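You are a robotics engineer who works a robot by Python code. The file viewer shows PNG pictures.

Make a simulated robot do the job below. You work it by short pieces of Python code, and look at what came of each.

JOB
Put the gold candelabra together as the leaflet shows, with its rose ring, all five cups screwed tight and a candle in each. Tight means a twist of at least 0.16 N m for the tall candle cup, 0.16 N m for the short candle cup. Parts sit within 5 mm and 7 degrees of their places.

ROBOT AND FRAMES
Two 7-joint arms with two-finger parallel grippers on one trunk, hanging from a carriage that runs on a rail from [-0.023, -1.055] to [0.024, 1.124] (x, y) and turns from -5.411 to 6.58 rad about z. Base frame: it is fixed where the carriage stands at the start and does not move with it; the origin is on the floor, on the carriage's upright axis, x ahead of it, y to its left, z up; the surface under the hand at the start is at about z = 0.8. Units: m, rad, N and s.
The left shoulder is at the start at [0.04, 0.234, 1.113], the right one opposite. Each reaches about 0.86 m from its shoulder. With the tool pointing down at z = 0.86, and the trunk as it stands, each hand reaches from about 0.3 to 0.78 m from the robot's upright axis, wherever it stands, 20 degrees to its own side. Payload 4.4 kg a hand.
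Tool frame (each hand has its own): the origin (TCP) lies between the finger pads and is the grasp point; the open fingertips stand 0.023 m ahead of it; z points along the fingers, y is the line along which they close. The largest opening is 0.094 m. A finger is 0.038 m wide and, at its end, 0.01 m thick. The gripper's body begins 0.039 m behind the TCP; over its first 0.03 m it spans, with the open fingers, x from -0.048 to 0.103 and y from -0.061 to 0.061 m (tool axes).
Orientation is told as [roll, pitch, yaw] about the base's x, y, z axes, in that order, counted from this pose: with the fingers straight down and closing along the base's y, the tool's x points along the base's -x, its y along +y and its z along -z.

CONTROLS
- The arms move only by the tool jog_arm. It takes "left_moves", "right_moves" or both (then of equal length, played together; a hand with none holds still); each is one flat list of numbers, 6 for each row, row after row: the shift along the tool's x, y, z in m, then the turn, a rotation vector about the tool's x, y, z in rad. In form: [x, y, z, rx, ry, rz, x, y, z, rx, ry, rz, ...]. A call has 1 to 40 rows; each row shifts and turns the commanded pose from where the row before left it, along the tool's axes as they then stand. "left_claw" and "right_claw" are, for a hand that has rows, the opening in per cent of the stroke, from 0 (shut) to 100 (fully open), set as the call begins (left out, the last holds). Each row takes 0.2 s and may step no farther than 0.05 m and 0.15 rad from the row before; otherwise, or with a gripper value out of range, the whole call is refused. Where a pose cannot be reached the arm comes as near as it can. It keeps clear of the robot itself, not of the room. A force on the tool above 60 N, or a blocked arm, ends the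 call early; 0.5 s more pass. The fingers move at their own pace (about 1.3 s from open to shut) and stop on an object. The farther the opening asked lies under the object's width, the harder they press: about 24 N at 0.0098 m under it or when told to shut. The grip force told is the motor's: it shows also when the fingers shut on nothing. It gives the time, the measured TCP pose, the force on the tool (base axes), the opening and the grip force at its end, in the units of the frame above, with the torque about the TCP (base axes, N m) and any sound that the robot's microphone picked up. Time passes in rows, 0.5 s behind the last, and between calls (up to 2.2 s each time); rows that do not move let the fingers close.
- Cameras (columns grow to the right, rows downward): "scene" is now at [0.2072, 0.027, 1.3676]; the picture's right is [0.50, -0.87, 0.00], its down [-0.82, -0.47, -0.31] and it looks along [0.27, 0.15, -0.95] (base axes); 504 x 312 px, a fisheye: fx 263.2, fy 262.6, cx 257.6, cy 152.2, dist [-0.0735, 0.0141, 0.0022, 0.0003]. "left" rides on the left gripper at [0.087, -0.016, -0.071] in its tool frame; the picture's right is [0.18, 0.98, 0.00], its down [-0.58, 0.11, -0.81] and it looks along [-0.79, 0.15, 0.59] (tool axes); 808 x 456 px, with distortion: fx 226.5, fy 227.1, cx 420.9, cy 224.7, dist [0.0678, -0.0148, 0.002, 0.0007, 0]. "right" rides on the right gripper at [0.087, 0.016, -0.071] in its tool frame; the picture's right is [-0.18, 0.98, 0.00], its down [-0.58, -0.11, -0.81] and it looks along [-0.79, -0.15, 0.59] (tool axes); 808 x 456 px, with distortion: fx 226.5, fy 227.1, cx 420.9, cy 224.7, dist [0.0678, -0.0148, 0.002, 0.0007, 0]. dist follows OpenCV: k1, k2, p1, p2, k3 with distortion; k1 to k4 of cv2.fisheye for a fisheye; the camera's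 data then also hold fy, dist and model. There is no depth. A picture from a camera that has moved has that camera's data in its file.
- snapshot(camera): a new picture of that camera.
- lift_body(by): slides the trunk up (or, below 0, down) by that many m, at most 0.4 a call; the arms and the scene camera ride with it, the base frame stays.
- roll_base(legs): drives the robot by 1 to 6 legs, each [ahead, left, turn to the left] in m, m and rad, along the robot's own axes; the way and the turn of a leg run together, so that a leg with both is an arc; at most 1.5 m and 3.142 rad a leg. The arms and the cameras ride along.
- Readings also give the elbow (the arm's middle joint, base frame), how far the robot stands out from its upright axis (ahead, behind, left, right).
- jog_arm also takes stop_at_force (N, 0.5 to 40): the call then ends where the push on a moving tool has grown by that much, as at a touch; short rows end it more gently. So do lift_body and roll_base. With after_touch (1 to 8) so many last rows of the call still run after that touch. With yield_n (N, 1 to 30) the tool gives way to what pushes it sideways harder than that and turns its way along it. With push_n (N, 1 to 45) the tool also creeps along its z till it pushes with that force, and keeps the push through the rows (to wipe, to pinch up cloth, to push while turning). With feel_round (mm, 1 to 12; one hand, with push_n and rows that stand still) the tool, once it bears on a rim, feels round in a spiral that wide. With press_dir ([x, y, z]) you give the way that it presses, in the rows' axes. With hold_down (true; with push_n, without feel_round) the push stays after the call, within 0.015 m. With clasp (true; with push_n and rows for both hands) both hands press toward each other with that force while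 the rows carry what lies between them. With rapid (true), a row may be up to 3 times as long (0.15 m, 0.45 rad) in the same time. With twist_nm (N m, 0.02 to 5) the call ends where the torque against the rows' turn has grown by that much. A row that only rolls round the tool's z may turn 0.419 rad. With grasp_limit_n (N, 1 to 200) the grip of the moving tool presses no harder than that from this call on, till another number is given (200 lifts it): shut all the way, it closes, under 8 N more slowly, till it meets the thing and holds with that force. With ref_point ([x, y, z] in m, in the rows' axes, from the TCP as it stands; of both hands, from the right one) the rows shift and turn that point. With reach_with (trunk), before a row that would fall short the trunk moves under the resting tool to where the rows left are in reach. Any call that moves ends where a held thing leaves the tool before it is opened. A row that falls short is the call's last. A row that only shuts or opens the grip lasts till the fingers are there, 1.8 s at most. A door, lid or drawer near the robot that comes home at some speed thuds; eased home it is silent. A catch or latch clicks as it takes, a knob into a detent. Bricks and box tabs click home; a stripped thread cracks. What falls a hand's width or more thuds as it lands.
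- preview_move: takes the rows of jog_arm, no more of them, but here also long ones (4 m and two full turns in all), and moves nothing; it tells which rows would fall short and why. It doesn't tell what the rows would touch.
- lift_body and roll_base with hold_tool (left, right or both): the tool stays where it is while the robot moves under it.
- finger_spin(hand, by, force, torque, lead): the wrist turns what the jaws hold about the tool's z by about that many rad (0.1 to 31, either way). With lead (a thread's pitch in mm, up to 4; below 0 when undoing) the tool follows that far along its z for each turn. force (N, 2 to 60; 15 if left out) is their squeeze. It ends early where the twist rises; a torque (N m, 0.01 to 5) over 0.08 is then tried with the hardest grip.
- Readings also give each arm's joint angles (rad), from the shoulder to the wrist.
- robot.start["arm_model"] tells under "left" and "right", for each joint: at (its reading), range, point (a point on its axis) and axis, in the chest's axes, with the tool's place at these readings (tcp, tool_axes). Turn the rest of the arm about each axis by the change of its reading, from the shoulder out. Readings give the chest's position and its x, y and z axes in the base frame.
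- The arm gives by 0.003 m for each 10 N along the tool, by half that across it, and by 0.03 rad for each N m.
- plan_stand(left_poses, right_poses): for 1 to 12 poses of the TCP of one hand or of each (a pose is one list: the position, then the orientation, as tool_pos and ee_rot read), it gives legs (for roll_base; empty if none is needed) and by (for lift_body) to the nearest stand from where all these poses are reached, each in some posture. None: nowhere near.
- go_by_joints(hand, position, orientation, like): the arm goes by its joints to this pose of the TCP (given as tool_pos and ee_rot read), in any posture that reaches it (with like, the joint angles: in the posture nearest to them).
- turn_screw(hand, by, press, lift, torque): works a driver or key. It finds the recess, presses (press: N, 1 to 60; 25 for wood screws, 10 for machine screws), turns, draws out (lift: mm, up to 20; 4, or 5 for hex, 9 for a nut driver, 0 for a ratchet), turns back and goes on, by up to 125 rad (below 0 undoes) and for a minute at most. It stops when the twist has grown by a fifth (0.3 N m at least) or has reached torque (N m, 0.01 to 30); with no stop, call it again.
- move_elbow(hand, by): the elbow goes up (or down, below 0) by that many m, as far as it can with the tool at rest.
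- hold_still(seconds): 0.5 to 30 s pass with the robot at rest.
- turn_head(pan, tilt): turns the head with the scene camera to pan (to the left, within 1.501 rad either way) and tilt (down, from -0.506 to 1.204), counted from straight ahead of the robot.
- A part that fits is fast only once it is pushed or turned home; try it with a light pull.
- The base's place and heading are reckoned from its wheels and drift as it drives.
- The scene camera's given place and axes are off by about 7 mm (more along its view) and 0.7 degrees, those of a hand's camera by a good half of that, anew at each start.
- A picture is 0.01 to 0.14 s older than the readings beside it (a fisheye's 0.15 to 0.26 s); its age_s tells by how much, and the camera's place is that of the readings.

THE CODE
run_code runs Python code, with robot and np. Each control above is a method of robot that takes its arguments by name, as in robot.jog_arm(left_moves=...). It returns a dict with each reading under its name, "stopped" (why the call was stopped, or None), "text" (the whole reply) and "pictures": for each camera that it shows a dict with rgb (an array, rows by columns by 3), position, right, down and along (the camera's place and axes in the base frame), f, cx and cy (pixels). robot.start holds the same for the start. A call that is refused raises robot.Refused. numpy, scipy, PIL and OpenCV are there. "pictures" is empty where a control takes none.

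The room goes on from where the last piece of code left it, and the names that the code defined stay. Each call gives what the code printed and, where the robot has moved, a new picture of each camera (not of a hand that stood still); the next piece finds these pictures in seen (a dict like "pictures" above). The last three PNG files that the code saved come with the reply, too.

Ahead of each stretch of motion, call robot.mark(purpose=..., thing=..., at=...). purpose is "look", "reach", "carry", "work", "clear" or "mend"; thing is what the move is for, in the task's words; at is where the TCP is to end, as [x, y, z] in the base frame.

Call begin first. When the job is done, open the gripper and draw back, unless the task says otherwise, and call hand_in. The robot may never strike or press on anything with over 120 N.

Request:
begin()

```text
The code runs in /workdir/runs/start0.
time: 0.0
left_tool_pos: [0.3899, 0.4634, 1.1247]
left_ee_rot: [0.001, 0.001, -0.001]
left_ft_force: [-0.4, -1.4, -0.3]
left_torque: [0.0, 0.02, -0.03]
left_gripper_width: 0.094
left_gripper_force: 0.2
left_joint angles: [1.792, 1.4, -1.302, 1.927, 1.792, -2.011, 0.583]
left_elbow: [0.1292, 0.597, 1.1432]
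right_tool_pos: [0.514, 0.0604, 1.1049]
right_ee_rot: [0.002, 0.0, 0.001]
right_ft_force: [1.0, 0.6, 0.0]
right_torque: [-0.01, 0.0, 0.0]
right_gripper_width: 0.0939
right_gripper_force: 0.0
right_joint angles: [1.583, 0.037, -1.126, 1.386, 1.497, -2.011, 1.337]
right_elbow: [0.4147, -0.2209, 1.1325]
trunk travel left (down, up): [-0.25, 0.52]
robot x, y, heading: [-0.001, 0.0004, -0.005]
stands out: [0.562, 0.094, 0.669, 0.304]
chest position: [0.001, -0.0004, 1.1124]
chest axes: [[1.0, 0.0, 0.0], [0.0, 1.0, 0.0], [0.0, 0.0, 1.0]]
head pan, tilt: [0.52, 1.253]
at 0 s; pictures: scene, right, left
```

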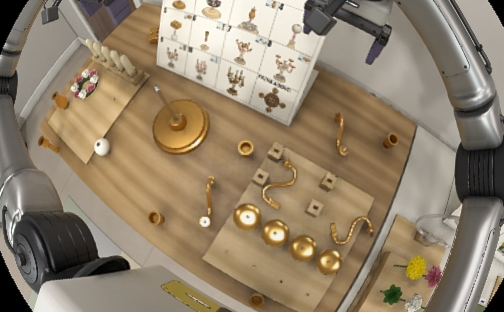

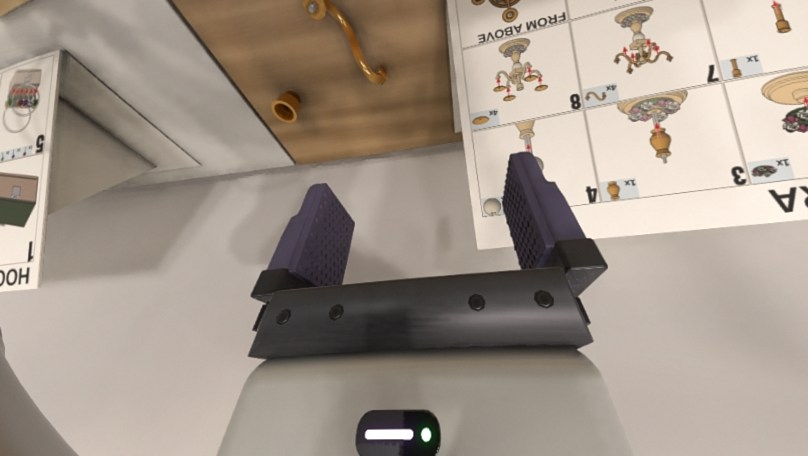

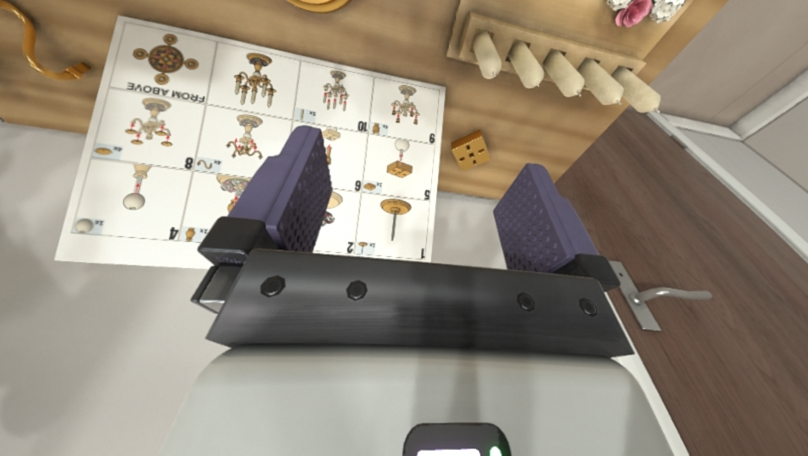

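```python
import cv2, json
from PIL import Image
S=robot.start
print(S.keys())
for k,p in S['pictures'].items():
    print(k,{a:(b if a!='rgb' else b.shape) for a,b in p.items()})
print(json.dumps(S['arm_model'],default=str)[:4000])
def save(img,name,scale=1,box=None,rot=False):
    a=img
    if box is not None: a=a[box[1]:box[3],box[0]:box[2]]
    if rot: a=a[::-1,::-1]
    a=cv2.resize(np.ascontiguousarray(a),None,fx=scale,fy=scale,interpolation=cv2.INTER_CUBIC)
    Image.fromarray(a).save(name)
P0=S['pictures']
save(P0['scene']['rgb'],'s.png',3.5)
save(P0['left']['rgb'],'l.png',4,(50,0,470,280),True)
save(P0['right']['rgb'],'r.png',4,(430,0,808,260),True)
```

```text
dict_keys(['stopped', 'text', 'time', 'left_tool_pos', 'left_ee_rot', 'left_ft_force', 'left_torque', 'left_gripper_width', 'left_gripper_force', 'left_joint angles', 'left_elbow', 'right_tool_pos', 'right_ee_rot', 'right_ft_force', 'right_torque', 'right_gripper_width', 'right_gripper_force', 'right_joint angles', 'right_elbow', 'trunk travel left (down, up)', 'robot x, y, heading', 'stands out', 'chest position', 'chest axes', 'head pan, tilt', 'pictures', 'arm_model'])
scene {'position': array([0.2072, 0.027 , 1.3676]), 'right': array([ 0.4966, -0.868 ,  0.    ]), 'down': array([-0.8246, -0.4719, -0.3119]), 'along': array([ 0.2708,  0.1549, -0.9501]), 'f': 263.2, 'cx': 257.6, 'cy': 152.2, 'fy': 262.6, 'dist': array([-0.0735,  0.0141,  0.0022,  0.0003]), 'model': 'fisheye', 'age_s': 0.203, 'rgb': (312, 504, 3)}
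right {'position': array([0.4262, 0.0762, 1.1757]), 'right': array([ 1.835e-01,  9.830e-01, -7.000e-04]), 'down': array([ 0.5815, -0.1079,  0.8064]), 'along': array([ 0.7927, -0.1484, -0.5914]), 'f': 226.5, 'cx': 420.9, 'cy': 224.7, 'fy': 227.1, 'dist': array([ 0.0678, -0.0148,  0.002 ,  0.0007,  0.    ]), 'model': 'radial', 'age_s': 0.096, 'rgb': (456, 808, 3)}
left {'position': array([0.304 , 0.4466, 1.1954]), 'right': array([-1.856e-01,  9.826e-01,  1.000e-04]), 'down': array([0.5828, 0.1099, 0.8052]), 'along': array([ 0.7911,  0.1494, -0.5931]), 'f': 226.5, 'cx': 420.9, 'cy': 224.7, 'fy': 227.1, 'dist': array([ 0.0678, -0.0148,  0.002 ,  0.0007,  0.    ]), 'model': 'radial', 'age_s': 0.099, 'rgb': (456, 808, 3)}
{"left": {"at": [1.79176, 1.39975, -1.30202, 1.92754, 1.79193, -2.0101, 0.58346], "range": [[-1.15192, 2.96706], [-0.40143, 2.56563], [-2.56563, 2.56563], [0.03491, 2.51327], [-2.86234, 2.86234], [-2.00713, 2.00713], [-3.00197, 3.00197]], "point": [[0.04, 0.1614, 0.0], [0.04, 0.2343, 0.0], [0.0587, 0.3451, 0.0042], [0.1293, 0.5983, 0.0286], [0.2224, 0.5735, 0.0791], [0.3898, 0.4633, 0.1731], [0.3898, 0.4633, 0.1181]], "axis": [[0.0, -1.0, 0.0], [-0.2192, 0.0, 0.9757], [-0.166, -0.9854, -0.0373], [0.4666, -0.0452, -0.8833], [-0.756, 0.4979, -0.4248], [-0.5502, -0.8351, 0.0004], [0.0006, 0.0001, 1.0]], "slides": [false, false, false, false, false, false, false], "tcp": [0.3897, 0.4633, 0.0111], "tool_axes": [[-1.0, -0.0009, 0.0006], [-0.0009, 1.0, -0.0001], [-0.0006, -0.0001, -1.0]]}, "right": {"at": [1.58336, 0.03648, -1.12661, 1.38614, 1.49679, -2.0101, 1.33605], "range": [[-1.15192, 2.96706], [-0.40143, 2.56563], [-2.56563, 2.56563], [0.03491, 2.51327], [-2.86234, 2.86234], [-2.00713, 2.00713], [-3.00197, 3.00197]], "point": [[0.04, -0.1614, 0.0], [0.04, -0.2344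, 0.0], [0.1523, -0.2384, 0.0014], [0.4151, -0.2198, 0.0182], [0.4676, -0.1344, 0.0604], [0.5141, 0.0605, 0.1545], [0.5142, 0.0604, 0.0995]], "axis": [[0.0, -1.0, 0.0], [0.0125, 0.0, -0.9999], [0.9993, -0.0364, 0.0125], [-0.027, -0.4295, 0.9027], [0.2105, 0.8803, 0.4252], [0.9726, -0.2327, 0.0003], [0.0003, -0.0002, -1.0]], "slides": [false, false, false, false, false, false, false], "tcp": [0.5142, 0.0604, -0.0075], "tool_axes": [[-1.0, 0.0001, -0.0003], [0.0001, 1.0, -0.0002], [0.0003, -0.0002, -1.0]]}}
at 0 s; pictures: s.png, l.png, r.png
```

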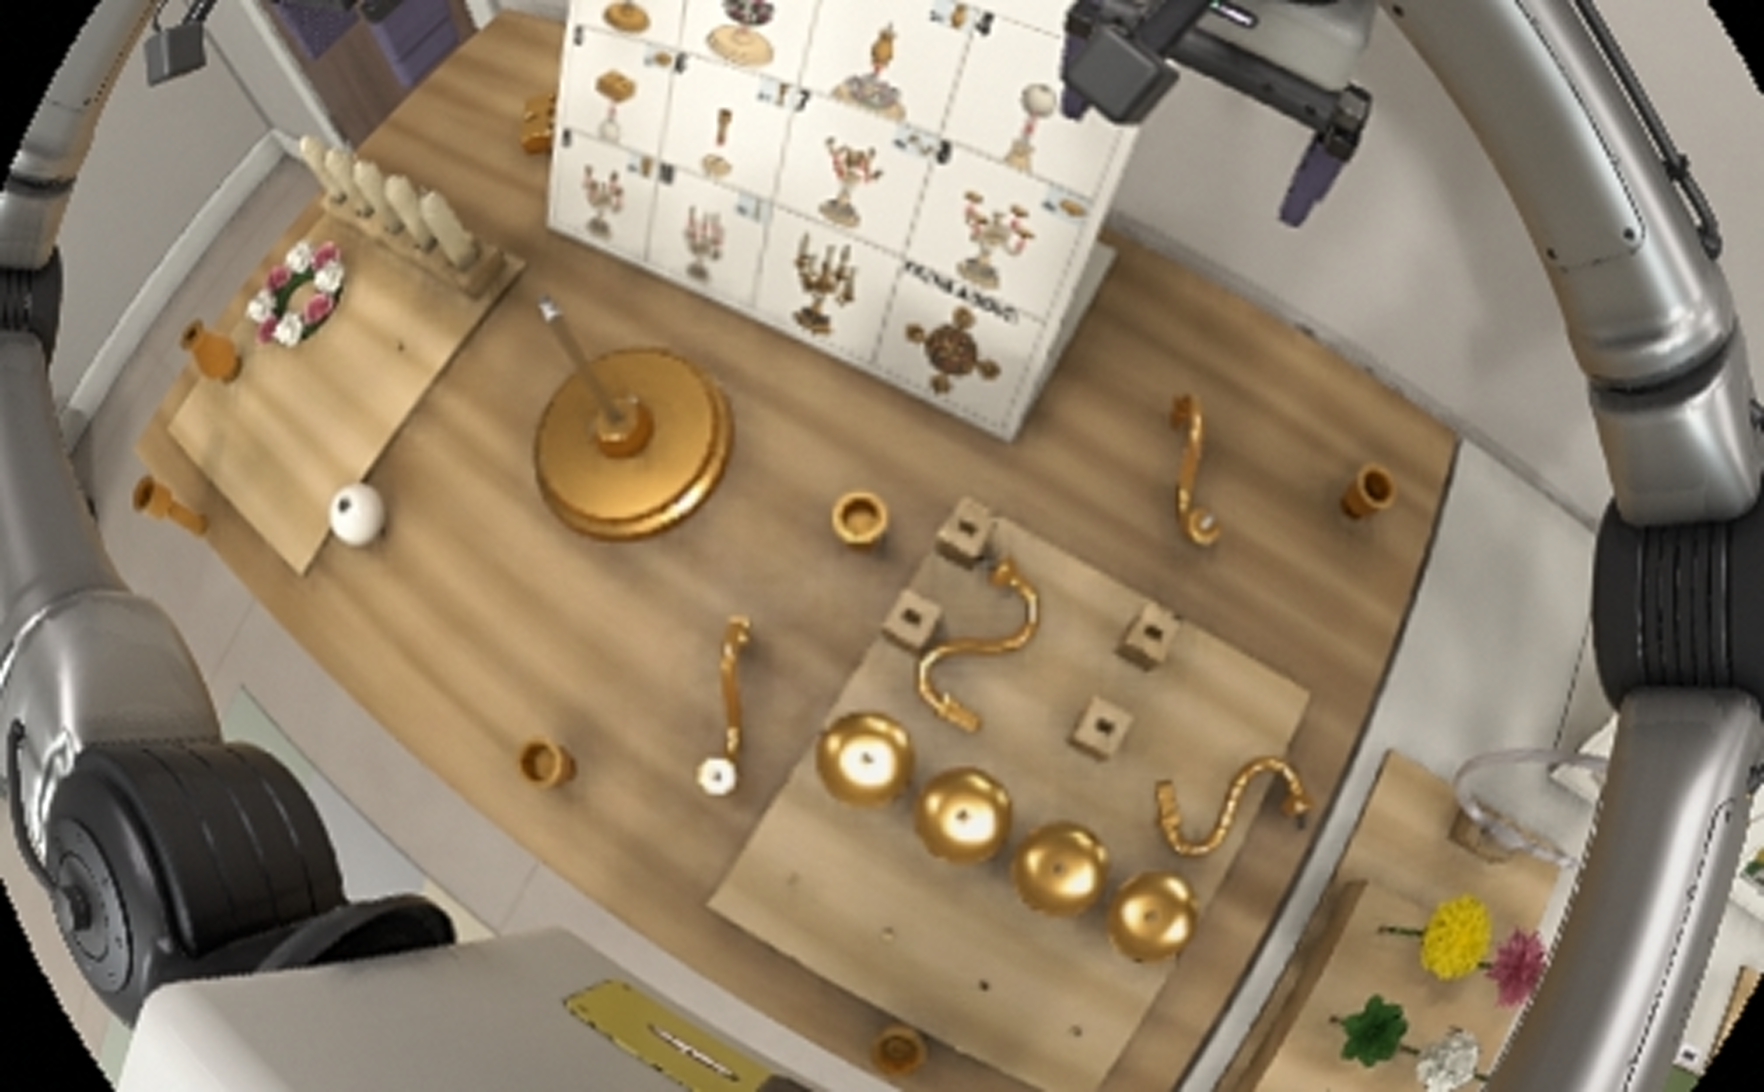

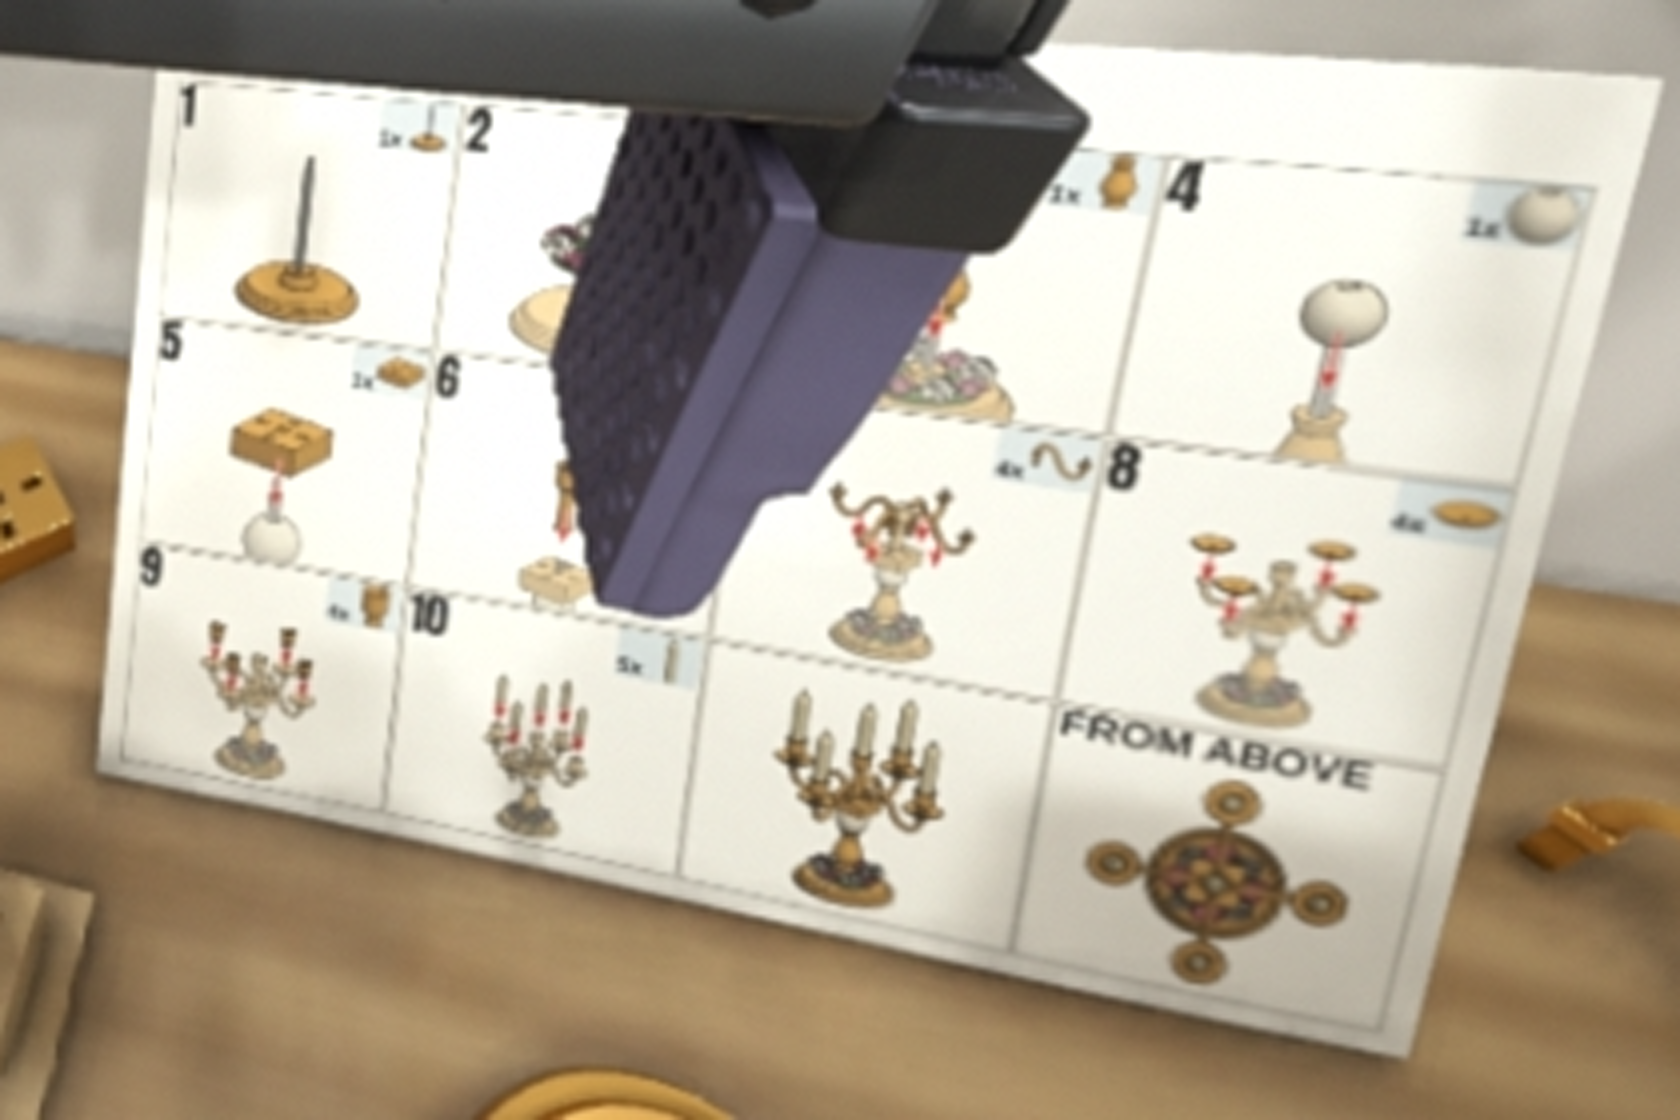

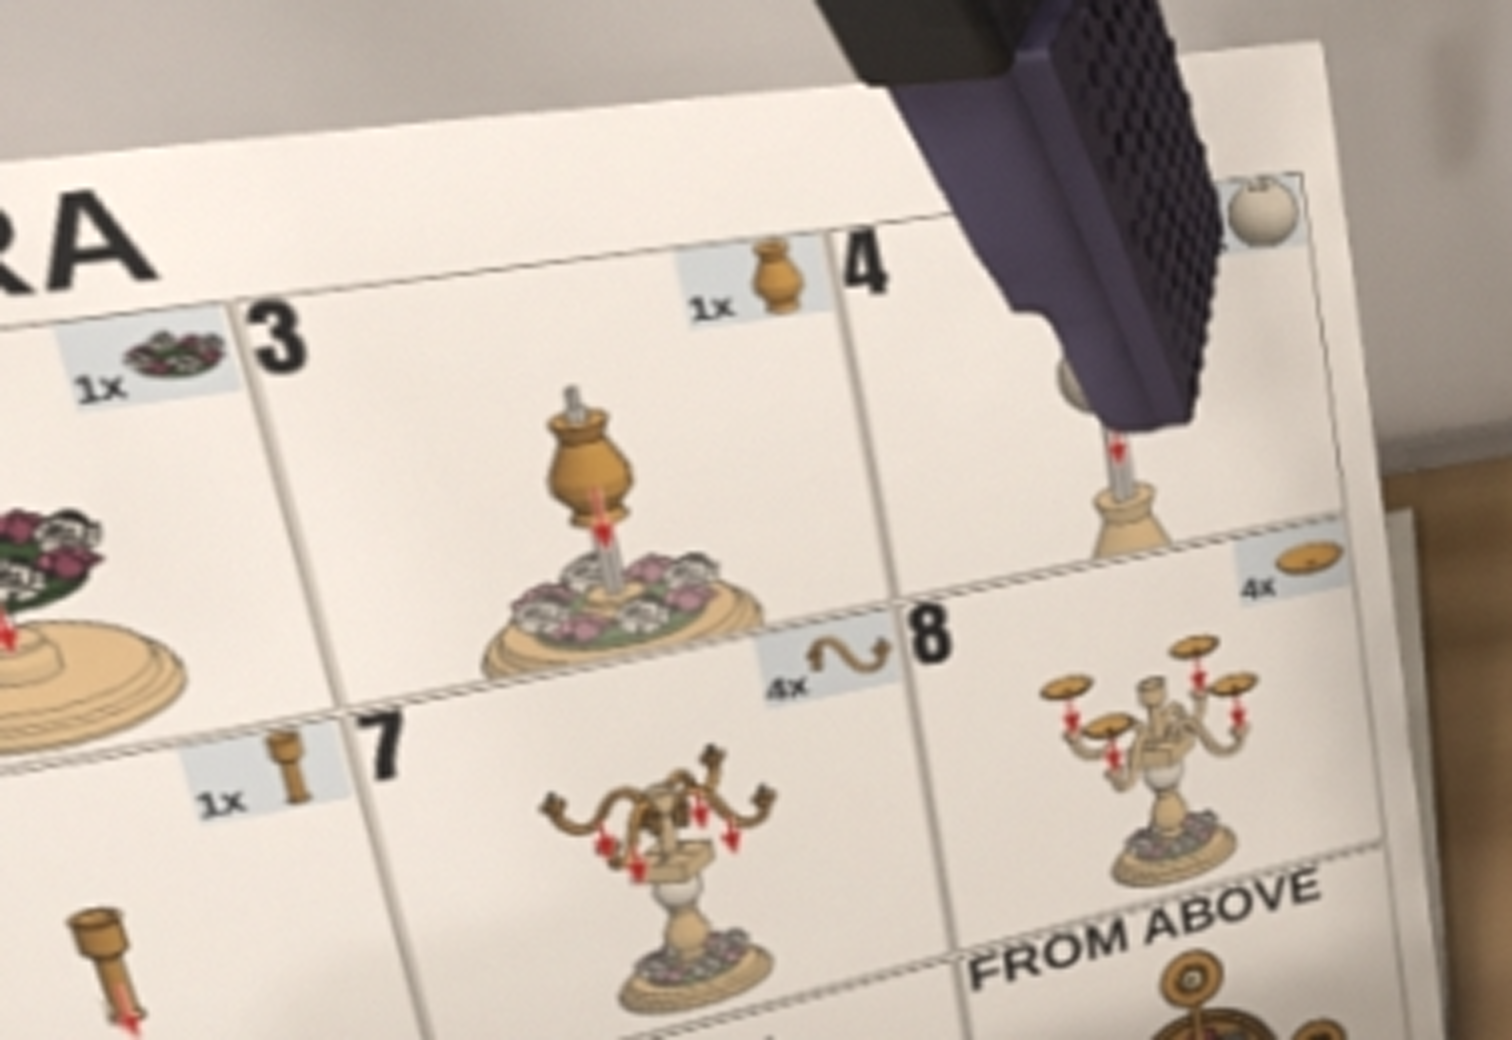

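```python
from scipy.spatial.transform import Rotation as Rot
from scipy.optimize import least_squares
def camR(p): 
    R=np.stack([p['right'],p['down'],p['along']],1).astype(float)
    u,s,vt=np.linalg.svd(R); return u@vt
def Kmat(p): return np.array([[p['f'],0,p['cx']],[0,p['fy'],p['cy']],[0,0,1.]])
def proj(p,X):
    X=np.atleast_2d(np.asarray(X,float)); c=(X-p['position'])@camR(p)
    d=p['dist']
    if p['model']=='fisheye':
        r=np.hypot(c[:,0],c[:,1]); th=np.arctan2(r,c[:,2])
        td=th*(1+d[0]*th**2+d[1]*th**4+d[2]*th**6+d[3]*th**8)
        s=td/np.maximum(r,1e-12); x=c[:,0]*s; y=c[:,1]*s
    else:
        a=c[:,0]/c[:,2]; b=c[:,1]/c[:,2]; r2=a*a+b*b
        k=1+d[0]*r2+d[1]*r2**2+d[4]*r2**3
        x=a*k+2*d[2]*a*b+d[3]*(r2+2*a*a); y=b*k+d[2]*(r2+2*b*b)+2*d[3]*a*b
        bad=(c[:,2]<=0)|(r2>5.2); x=np.where(bad,-99,x); y=np.where(bad,-99,y)
    return np.stack([p['f']*x+p['cx'],p['fy']*y+p['cy']],1)
def ray(p,uv):
    uv=np.atleast_2d(np.asarray(uv,float)); d=p['dist']
    x=(uv[:,0]-p['cx'])/p['f']; y=(uv[:,1]-p['cy'])/p['fy']
    if p['model']=='fisheye':
        td=np.hypot(x,y); th=td.copy()
        for _ in range(30): th=td/(1+d[0]*th**2+d[1]*th**4+d[2]*th**6+d[3]*th**8)
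        s=np.sin(th)/np.maximum(td,1e-12); c=np.stack([x*s,y*s,np.cos(th)],1)
    else:
        a=x.copy(); b=y.copy()
        for _ in range(60):
            r2=a*a+b*b; k=1+d[0]*r2+d[1]*r2**2+d[4]*r2**3
            a,b=(x-2*d[2]*a*b-d[3]*(r2+2*a*a))/k,(y-d[2]*(r2+2*b*b)-2*d[3]*a*b)/k
        c=np.stack([a,b,np.ones_like(a)],1); c/=np.linalg.norm(c,axis=1)[:,None]
    return c@camR(p).T
def onz(p,uv,z):
    r=ray(p,uv); t=(z-p['position'][2])/r[:,2]; return p['position']+r*t[:,None]
def tri(obs):
    A=np.zeros((3,3)); b=np.zeros(3)
    for p,uv in obs:
        r=ray(p,uv)[0]; M=np.eye(3)-np.outer(r,r); A+=M; b+=M@p['position']
    X=np.linalg.solve(A,b); return X,[np.round(proj(p,X)[0]-uv,1) for p,uv in obs]
def avg(cam,n=6):
    ps=[robot.snapshot(camera=cam) for _ in range(n)]
    ps=[q['pictures'][cam] for q in ps]
    p=dict(ps[-1]); p['rgb']=np.clip(np.mean([q['rgb'].astype(float) for q in ps],0)+.5,0,255).astype(np.uint8); return p
def top(p,name,xr,yr,z,res=0.0006,grid=0.05):
    xs=np.arange(xr[1],xr[0],-res); ys=np.arange(yr[1],yr[0],-res)
    Y,X=np.meshgrid(ys,xs); uv=proj(p,np.stack([X.ravel(),Y.ravel(),np.full(X.size,z)],1)).astype(np.float32).reshape(X.shape+(2,))
    im=cv2.remap(p['rgb'],uv[...,0],uv[...,1],cv2.INTER_CUBIC)
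    if grid:
        for x in np.arange(np.ceil(xr[0]/grid)*grid,xr[1],grid):
            r=int(round((xr[1]-x)/res)); cv2.putText(im,'%.3f'%x,(2,r-2),0,.45,(0,255,255),1)
            for y in np.arange(np.ceil(yr[0]/grid)*grid,yr[1],grid):
                c=int(round((yr[1]-y)/res)); cv2.drawMarker(im,(c,r),(0,255,255),0,7,1)
        for y in np.arange(np.ceil(yr[0]/grid)*grid,yr[1],grid):
            c=int(round((yr[1]-y)/res)); cv2.putText(im,'%.3f'%y,(c+2,12),0,.45,(0,255,255),1)
    Image.fromarray(im).save(name)
np.set_printoptions(precision=4,suppress=True,linewidth=160)
r=robot.snapshot(camera='scene'); print(r['text'])
s0=avg('scene',8); l0=avg('left'); r0=avg('right')
top(s0,'t.png',(0.1,0.78),(-0.36,0.72),0.8)
save(s0['rgb'],'a.png',7,(190,100,420,312))
save(s0['rgb'],'b.png',7,(20,10,250,230))
```

```text
taken
at 0 s; pictures: t.png, a.png, b.png
```

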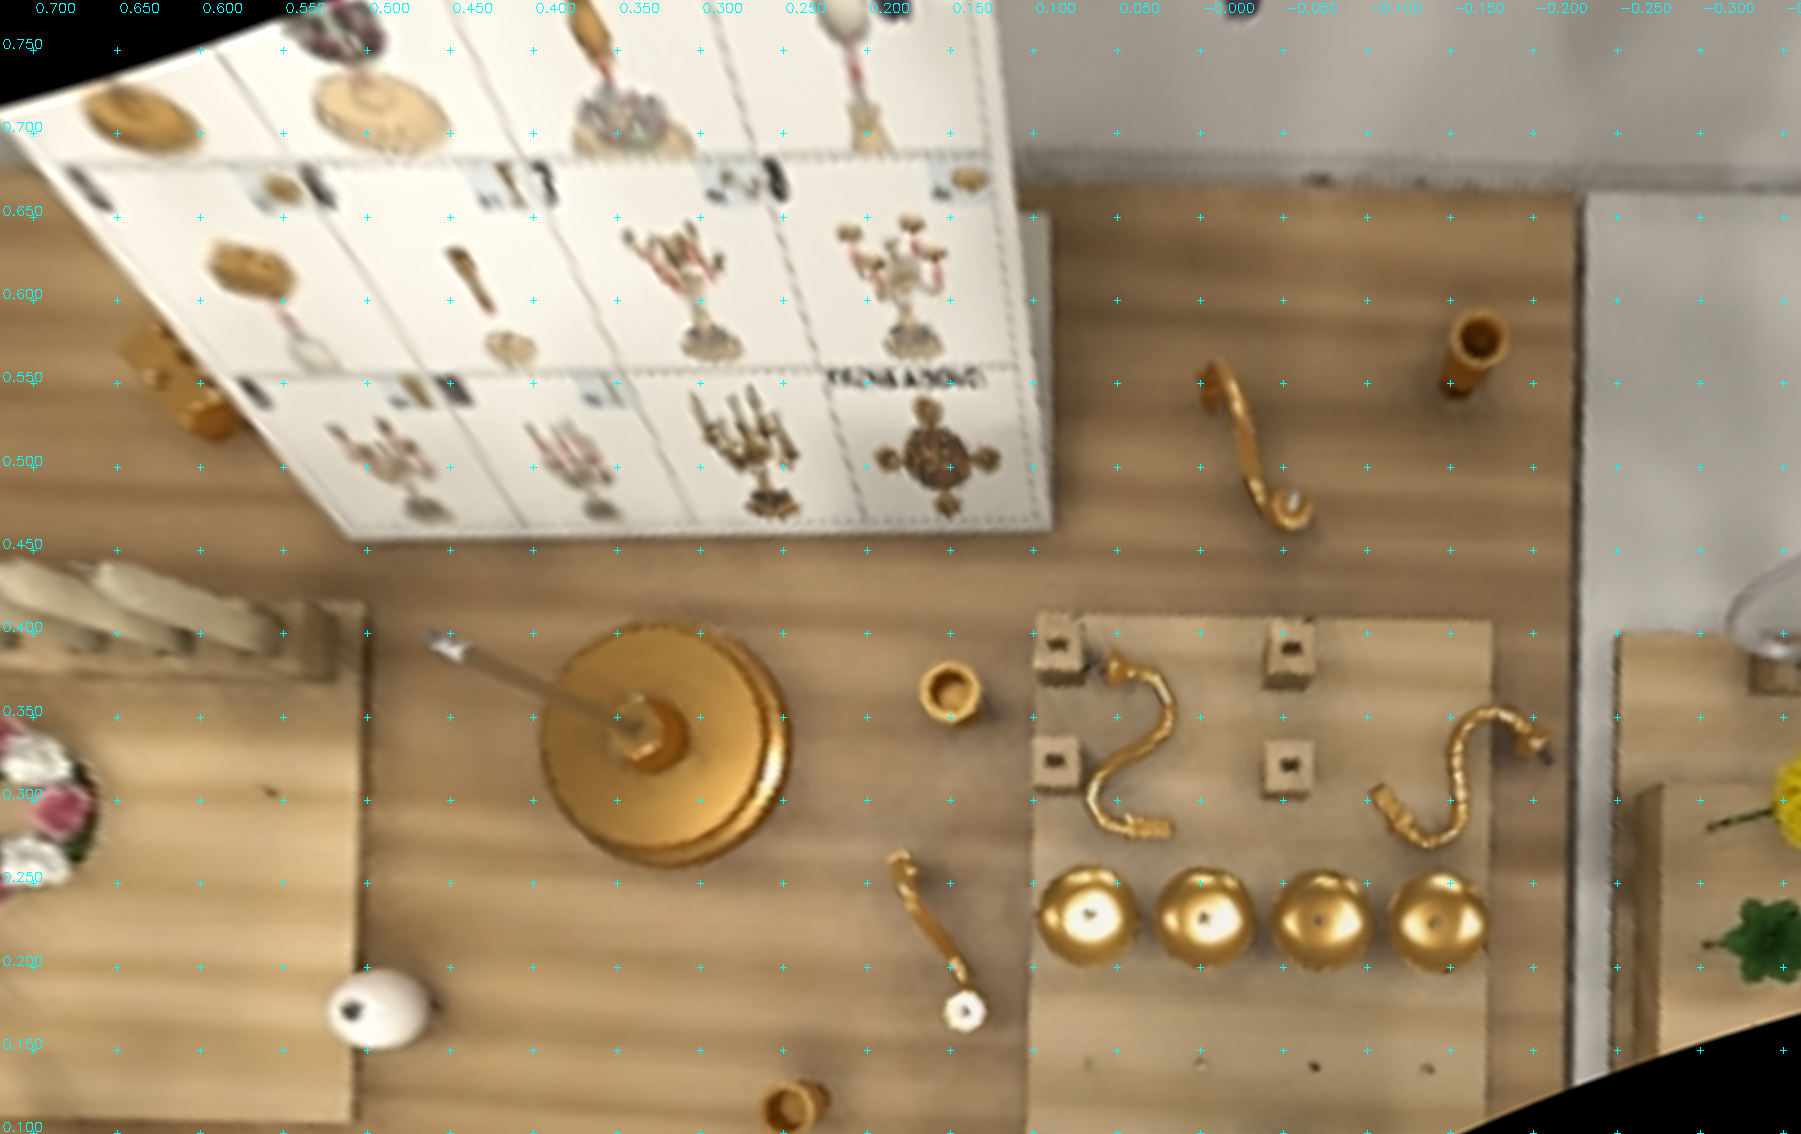

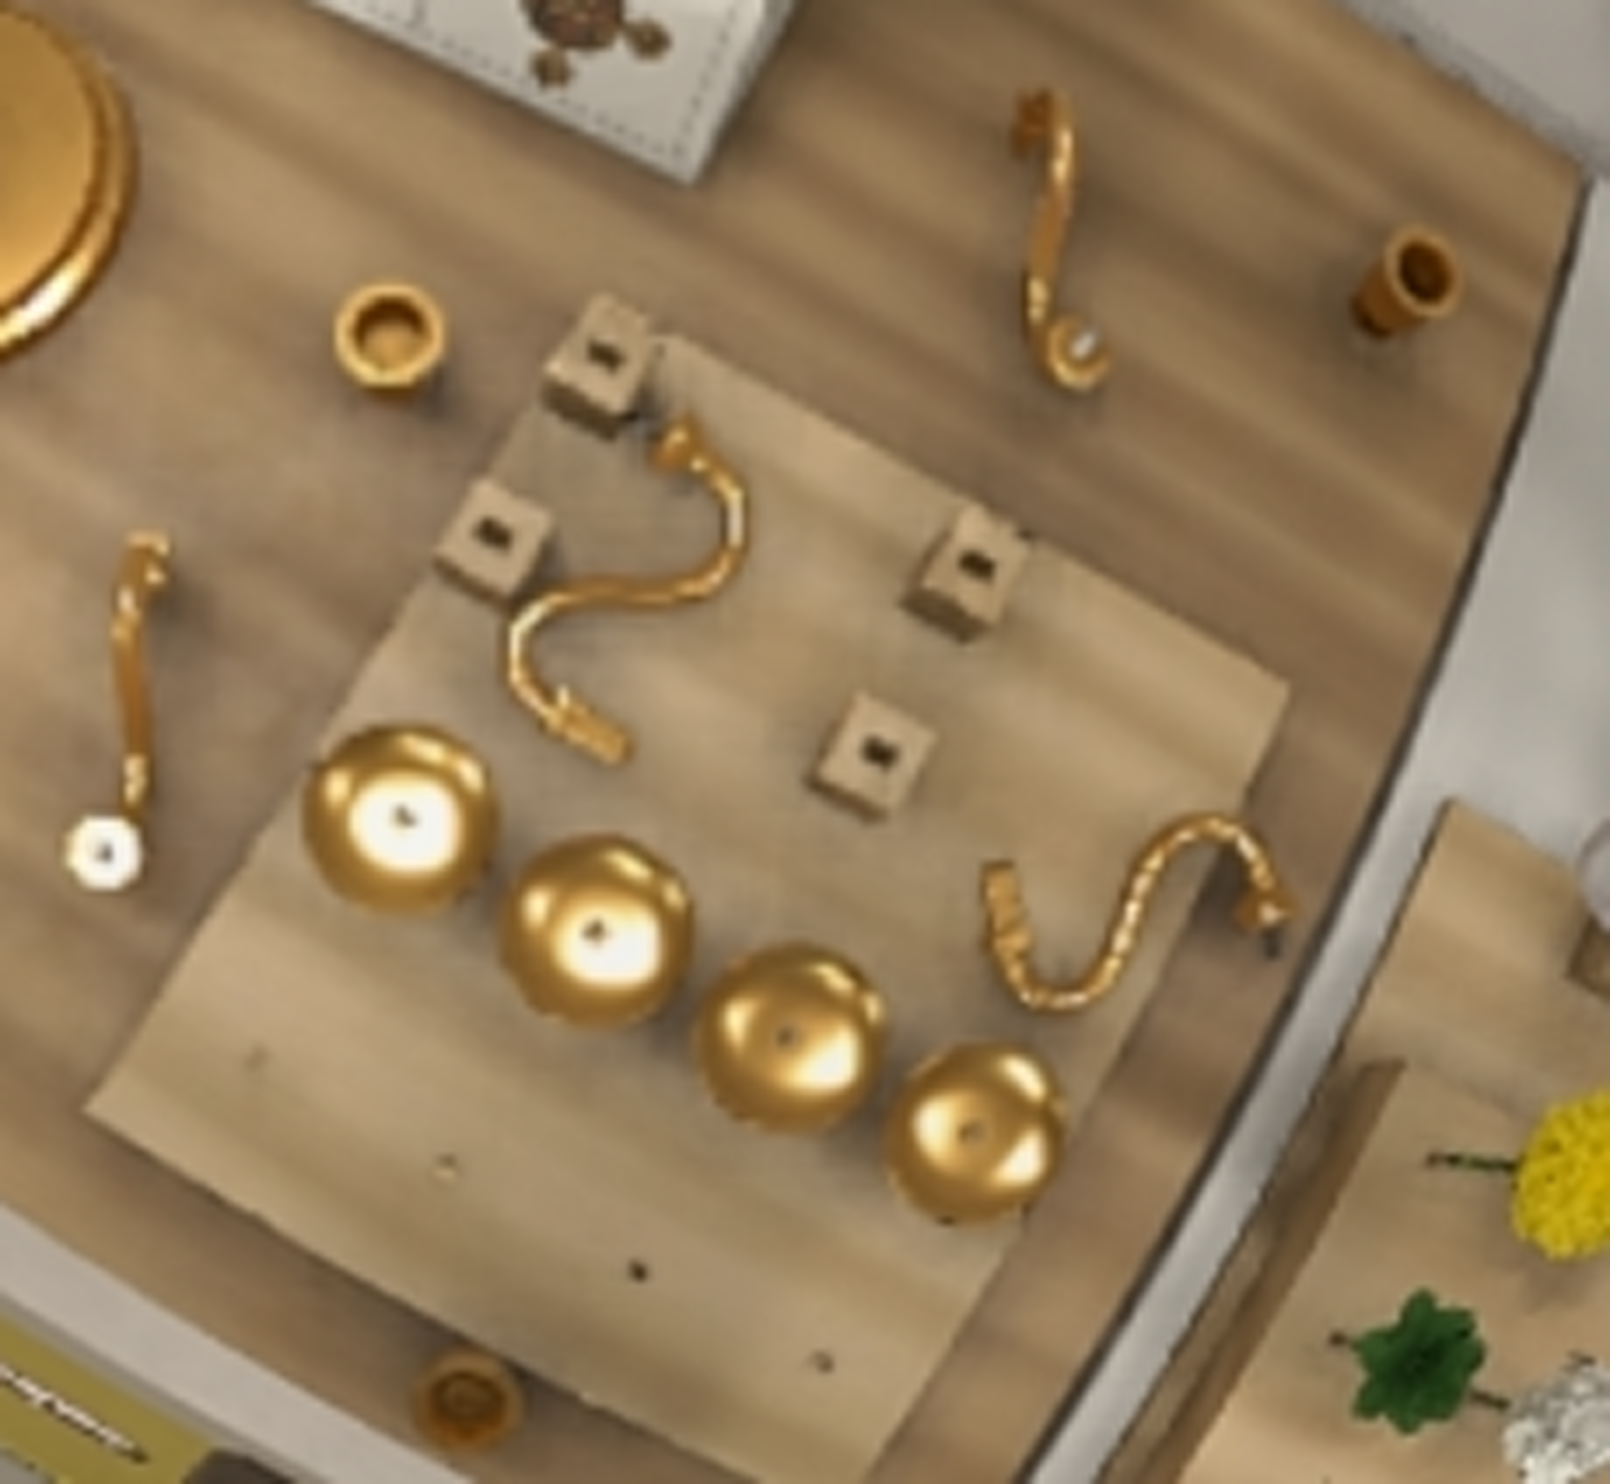

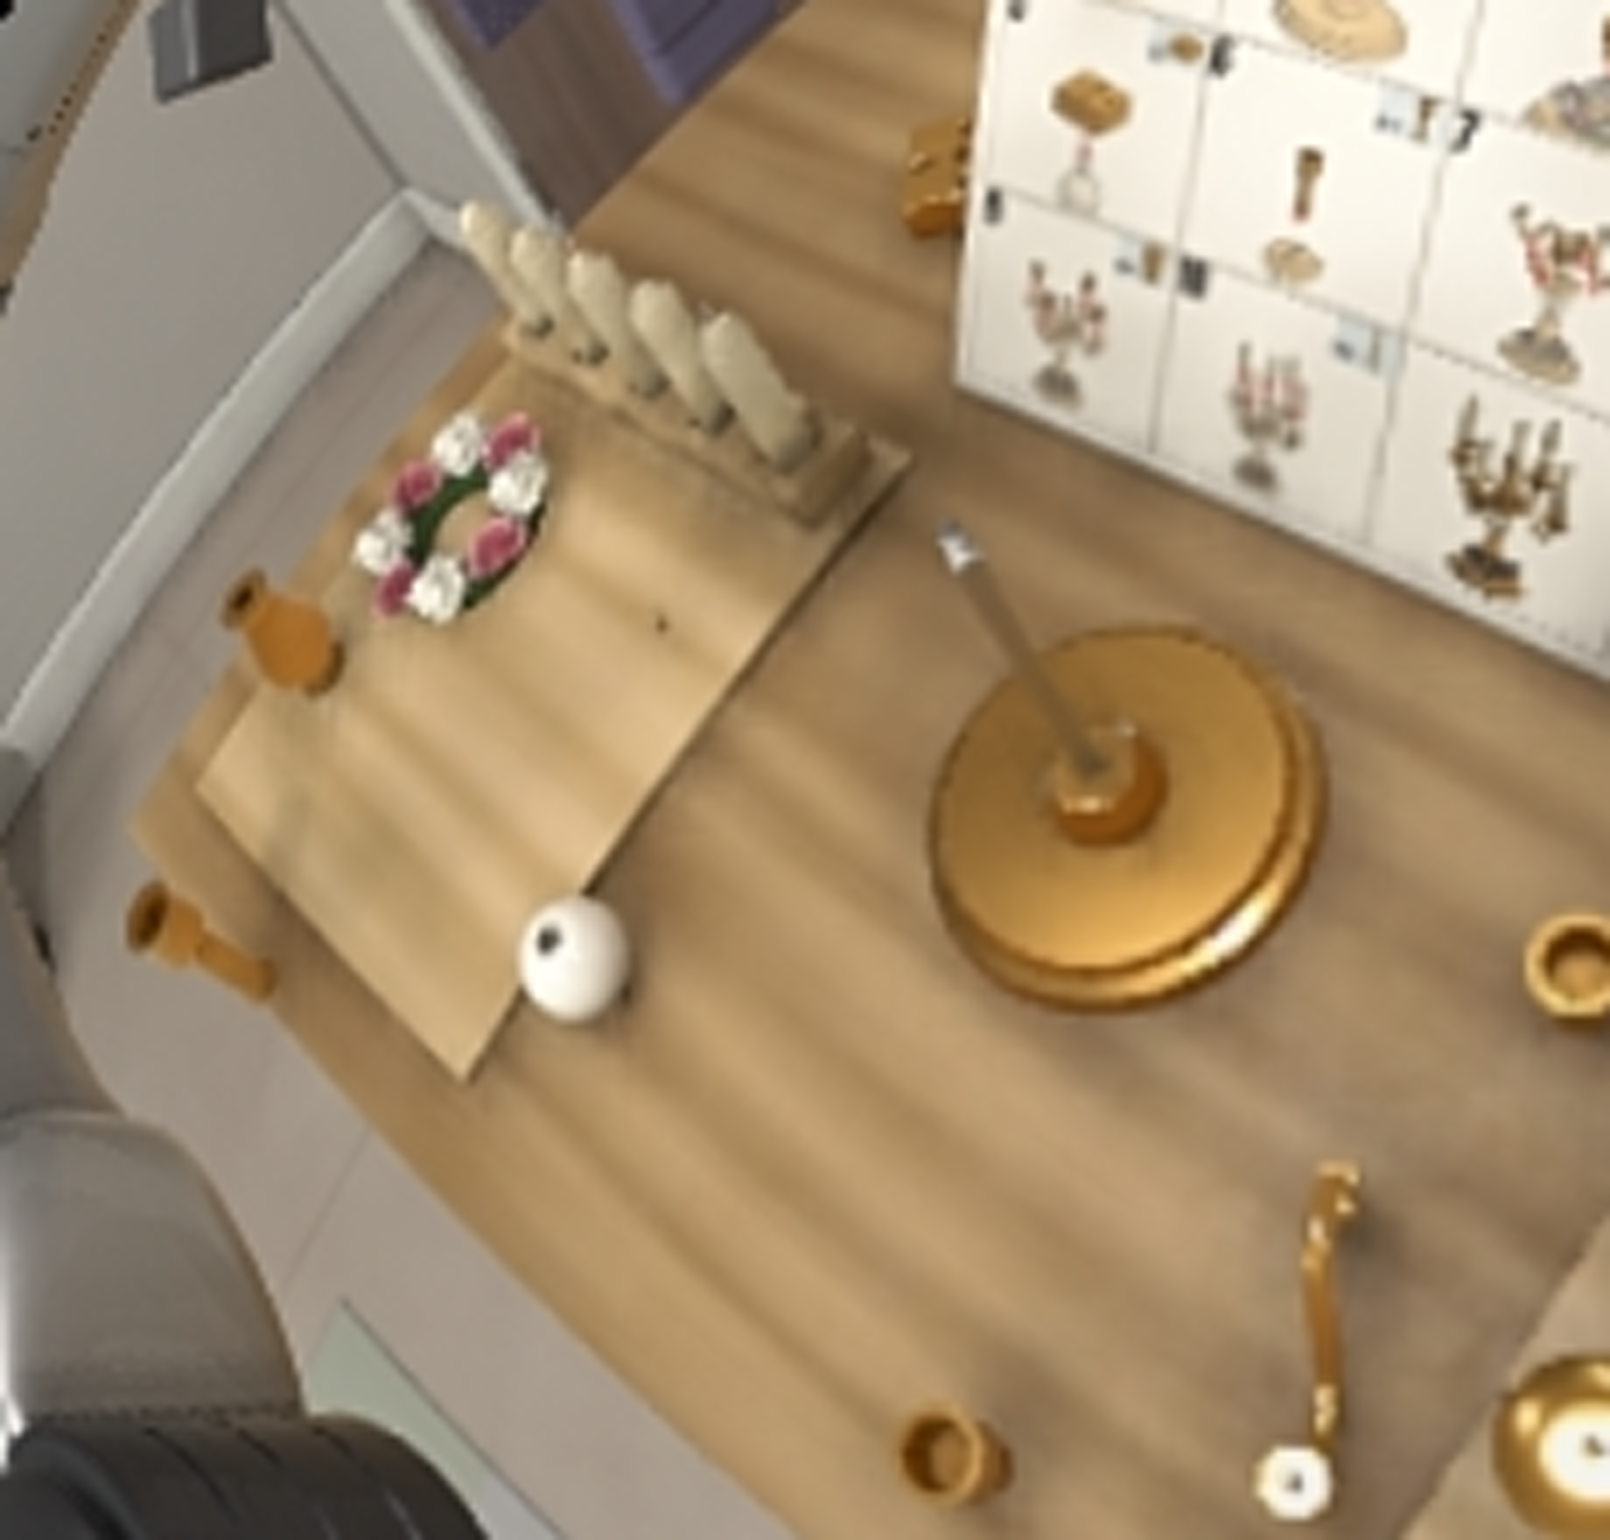

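```python
def vcam(p,C,half,size=800,up=(0,0,1)):
    C=np.asarray(C,float); a=C-p['position']; d=np.linalg.norm(a); a/=d
    up=np.asarray(up,float); r=np.cross(a,up); r/=np.linalg.norm(r); dn=np.cross(a,r)
    f=size/2/(half/d)
    v=dict(position=p['position'],right=r,down=dn,along=a,f=f,fy=f,cx=size/2,cy=size/2,dist=np.zeros(5),model='radial',src=p)
    U,V=np.meshgrid(np.arange(size),np.arange(size))
    D=a+((U-size/2)/f)[...,None]*r+((V-size/2)/f)[...,None]*dn
    uv=proj(p,p['position']+D.reshape(-1,3)).astype(np.float32).reshape(size,size,2)
    v['rgb']=cv2.remap(p['rgb'],uv[...,0],uv[...,1],cv2.INTER_CUBIC); return v
def raw(v,uv): return proj(v['src'],v['position']+ray(v,uv))
def draw(v,curves,col=(0,255,255),im=None):
    im=v['rgb'].copy() if im is None else im
    for c in curves:
        q=proj(v,c)
        if len(q)==1: cv2.drawMarker(im,tuple(int(round(t)) for t in q[0]),col,0,11,1)
        else: cv2.polylines(im,[np.round(q*16).astype(np.int32)],False,col,1,cv2.LINE_AA,4)
    return im
def circ(c,r,z=None,n=48):
    t=np.linspace(0,2*np.pi,n); return np.stack([c[0]+r*np.cos(t),c[1]+r*np.sin(t),np.full(n,c[2] if z is None else z)],1)
def out(name,*ims): Image.fromarray(np.concatenate([i['rgb'] if isinstance(i,dict) else i for i in ims],1)).save(name)
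print(tri([(s0,(190+695/7-.5,100+185/7-.5)),(l0,(117,15.75))]))
print(tri([(s0,(20+957/7-.5,10+388/7-.5)),(l0,(470-97/4-.5,280-772/4-.5))]))
print(tri([(s0,(190+1420/7-.5,100+272/7-.5)),(r0,(285,109))]))
print(tri([(s0,(190+1085/7-.5,100+340/7-.5)),(r0,(312,9))]))
# kinematics
AM=S['arm_model']
def fk(h,q,chest=None,full=False):
    m=AM[h]; R=np.eye(3); t=np.zeros(3); pts=[];axs=[]
    for i in range(7):
        a=np.array(m['axis'][i]); a=a/np.linalg.norm(a); p=np.array(m['point'][i])
        pts.append(R@p+t); axs.append(R@a)
        Ri=Rot.from_rotvec(a*(q[i]-m['at'][i])).as_matrix()
        t=t+R@(p-Ri@p); R=R@Ri
    P=R@np.array(m['tcp'])+t; Rt=R@np.array(m['tool_axes']).T
    if chest is not None:
        c,A=chest; P=A@P+c; Rt=A@Rt; pts=[A@x+c for x in pts]; axs=[A@x for x in axs]
    return (P,Rt,np.array(pts),np.array(axs)) if full else (P,Rt)
R0=np.diag([-1.,1,-1])
def e2R(e): return Rot.from_euler('xyz',e).as_matrix()@R0
def R2e(R): return Rot.from_matrix(R@R0).as_euler('xyz')
def Ry(deg): return e2R([0,0,np.radians(deg)])
def ik(h,P,R,q0,chest,it=60,margin=0.0):
    q=np.array(q0,float); lim=np.array(AM[h]['range'])
    for k in range(it):
        p,r,pts,axs=fk(h,q,chest,True)
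        e=np.r_[P-p,0.3*Rot.from_matrix(R@r.T).as_rotvec()]
        if np.linalg.norm(e)<2e-4: break
        J=np.r_[np.cross(axs,p-pts).T,0.3*axs.T]; w=np.ones(7)
        for _ in range(4):
            Jw=J*w; dq=w*(Jw.T@np.linalg.solve(Jw@Jw.T+1e-4*np.eye(6),e))
            bad=((q+dq<lim[:,0]+margin)&(dq<0)|(q+dq>lim[:,1]-margin)&(dq>0))&(w>0.01)
            if not bad.any(): break
            w[bad]=0.005
        dq*=min(1,0.25/np.abs(dq).max()); q=np.clip(q+dq,lim[:,0],lim[:,1])
    return q,np.linalg.norm(e),pts
ST=dict(S)
def chest_now(): return np.array(ST['chest position']),np.array(ST['chest axes']).T
print(fk('left',S['left_joint angles'],chest_now()))
v1=vcam(l0,(0.54,0.58,0.81),0.09); v2=vcam(l0,(0.38,0.67,0.85),0.16)
out('a.png',v1,v2)
v3=vcam(r0,(0.52,-0.06,0.82),0.12); v4=vcam(s0,(0.335,0.32,0.87),0.11)
out('b.png',v3,v4)
```

```text
(array([0.4624, 0.0877, 0.8023]), [array([ 0.1, -0.2]), array([-0.2, -0.7])])
(array([0.4621, 0.5174, 0.7887]), [array([ 0.4, -0.7]), array([ 0.4, -1.6])])
(array([ 0.5672, -0.1618,  0.8186]), [array([ 0.9, -0.6]), array([ 0.4, -2. ])])
(array([ 0.4729, -0.055 ,  0.8218]), [array([ 1.3, -0.3]), array([ 1.5, -2.9])])
(array([0.3906, 0.4632, 1.1236]), array([[-1.    , -0.0011, -0.0012],
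       [-0.0011,  1.    ,  0.    ],
       [ 0.0012,  0.    , -1.    ]]))
at 0 s; pictures: a.png, b.png
```

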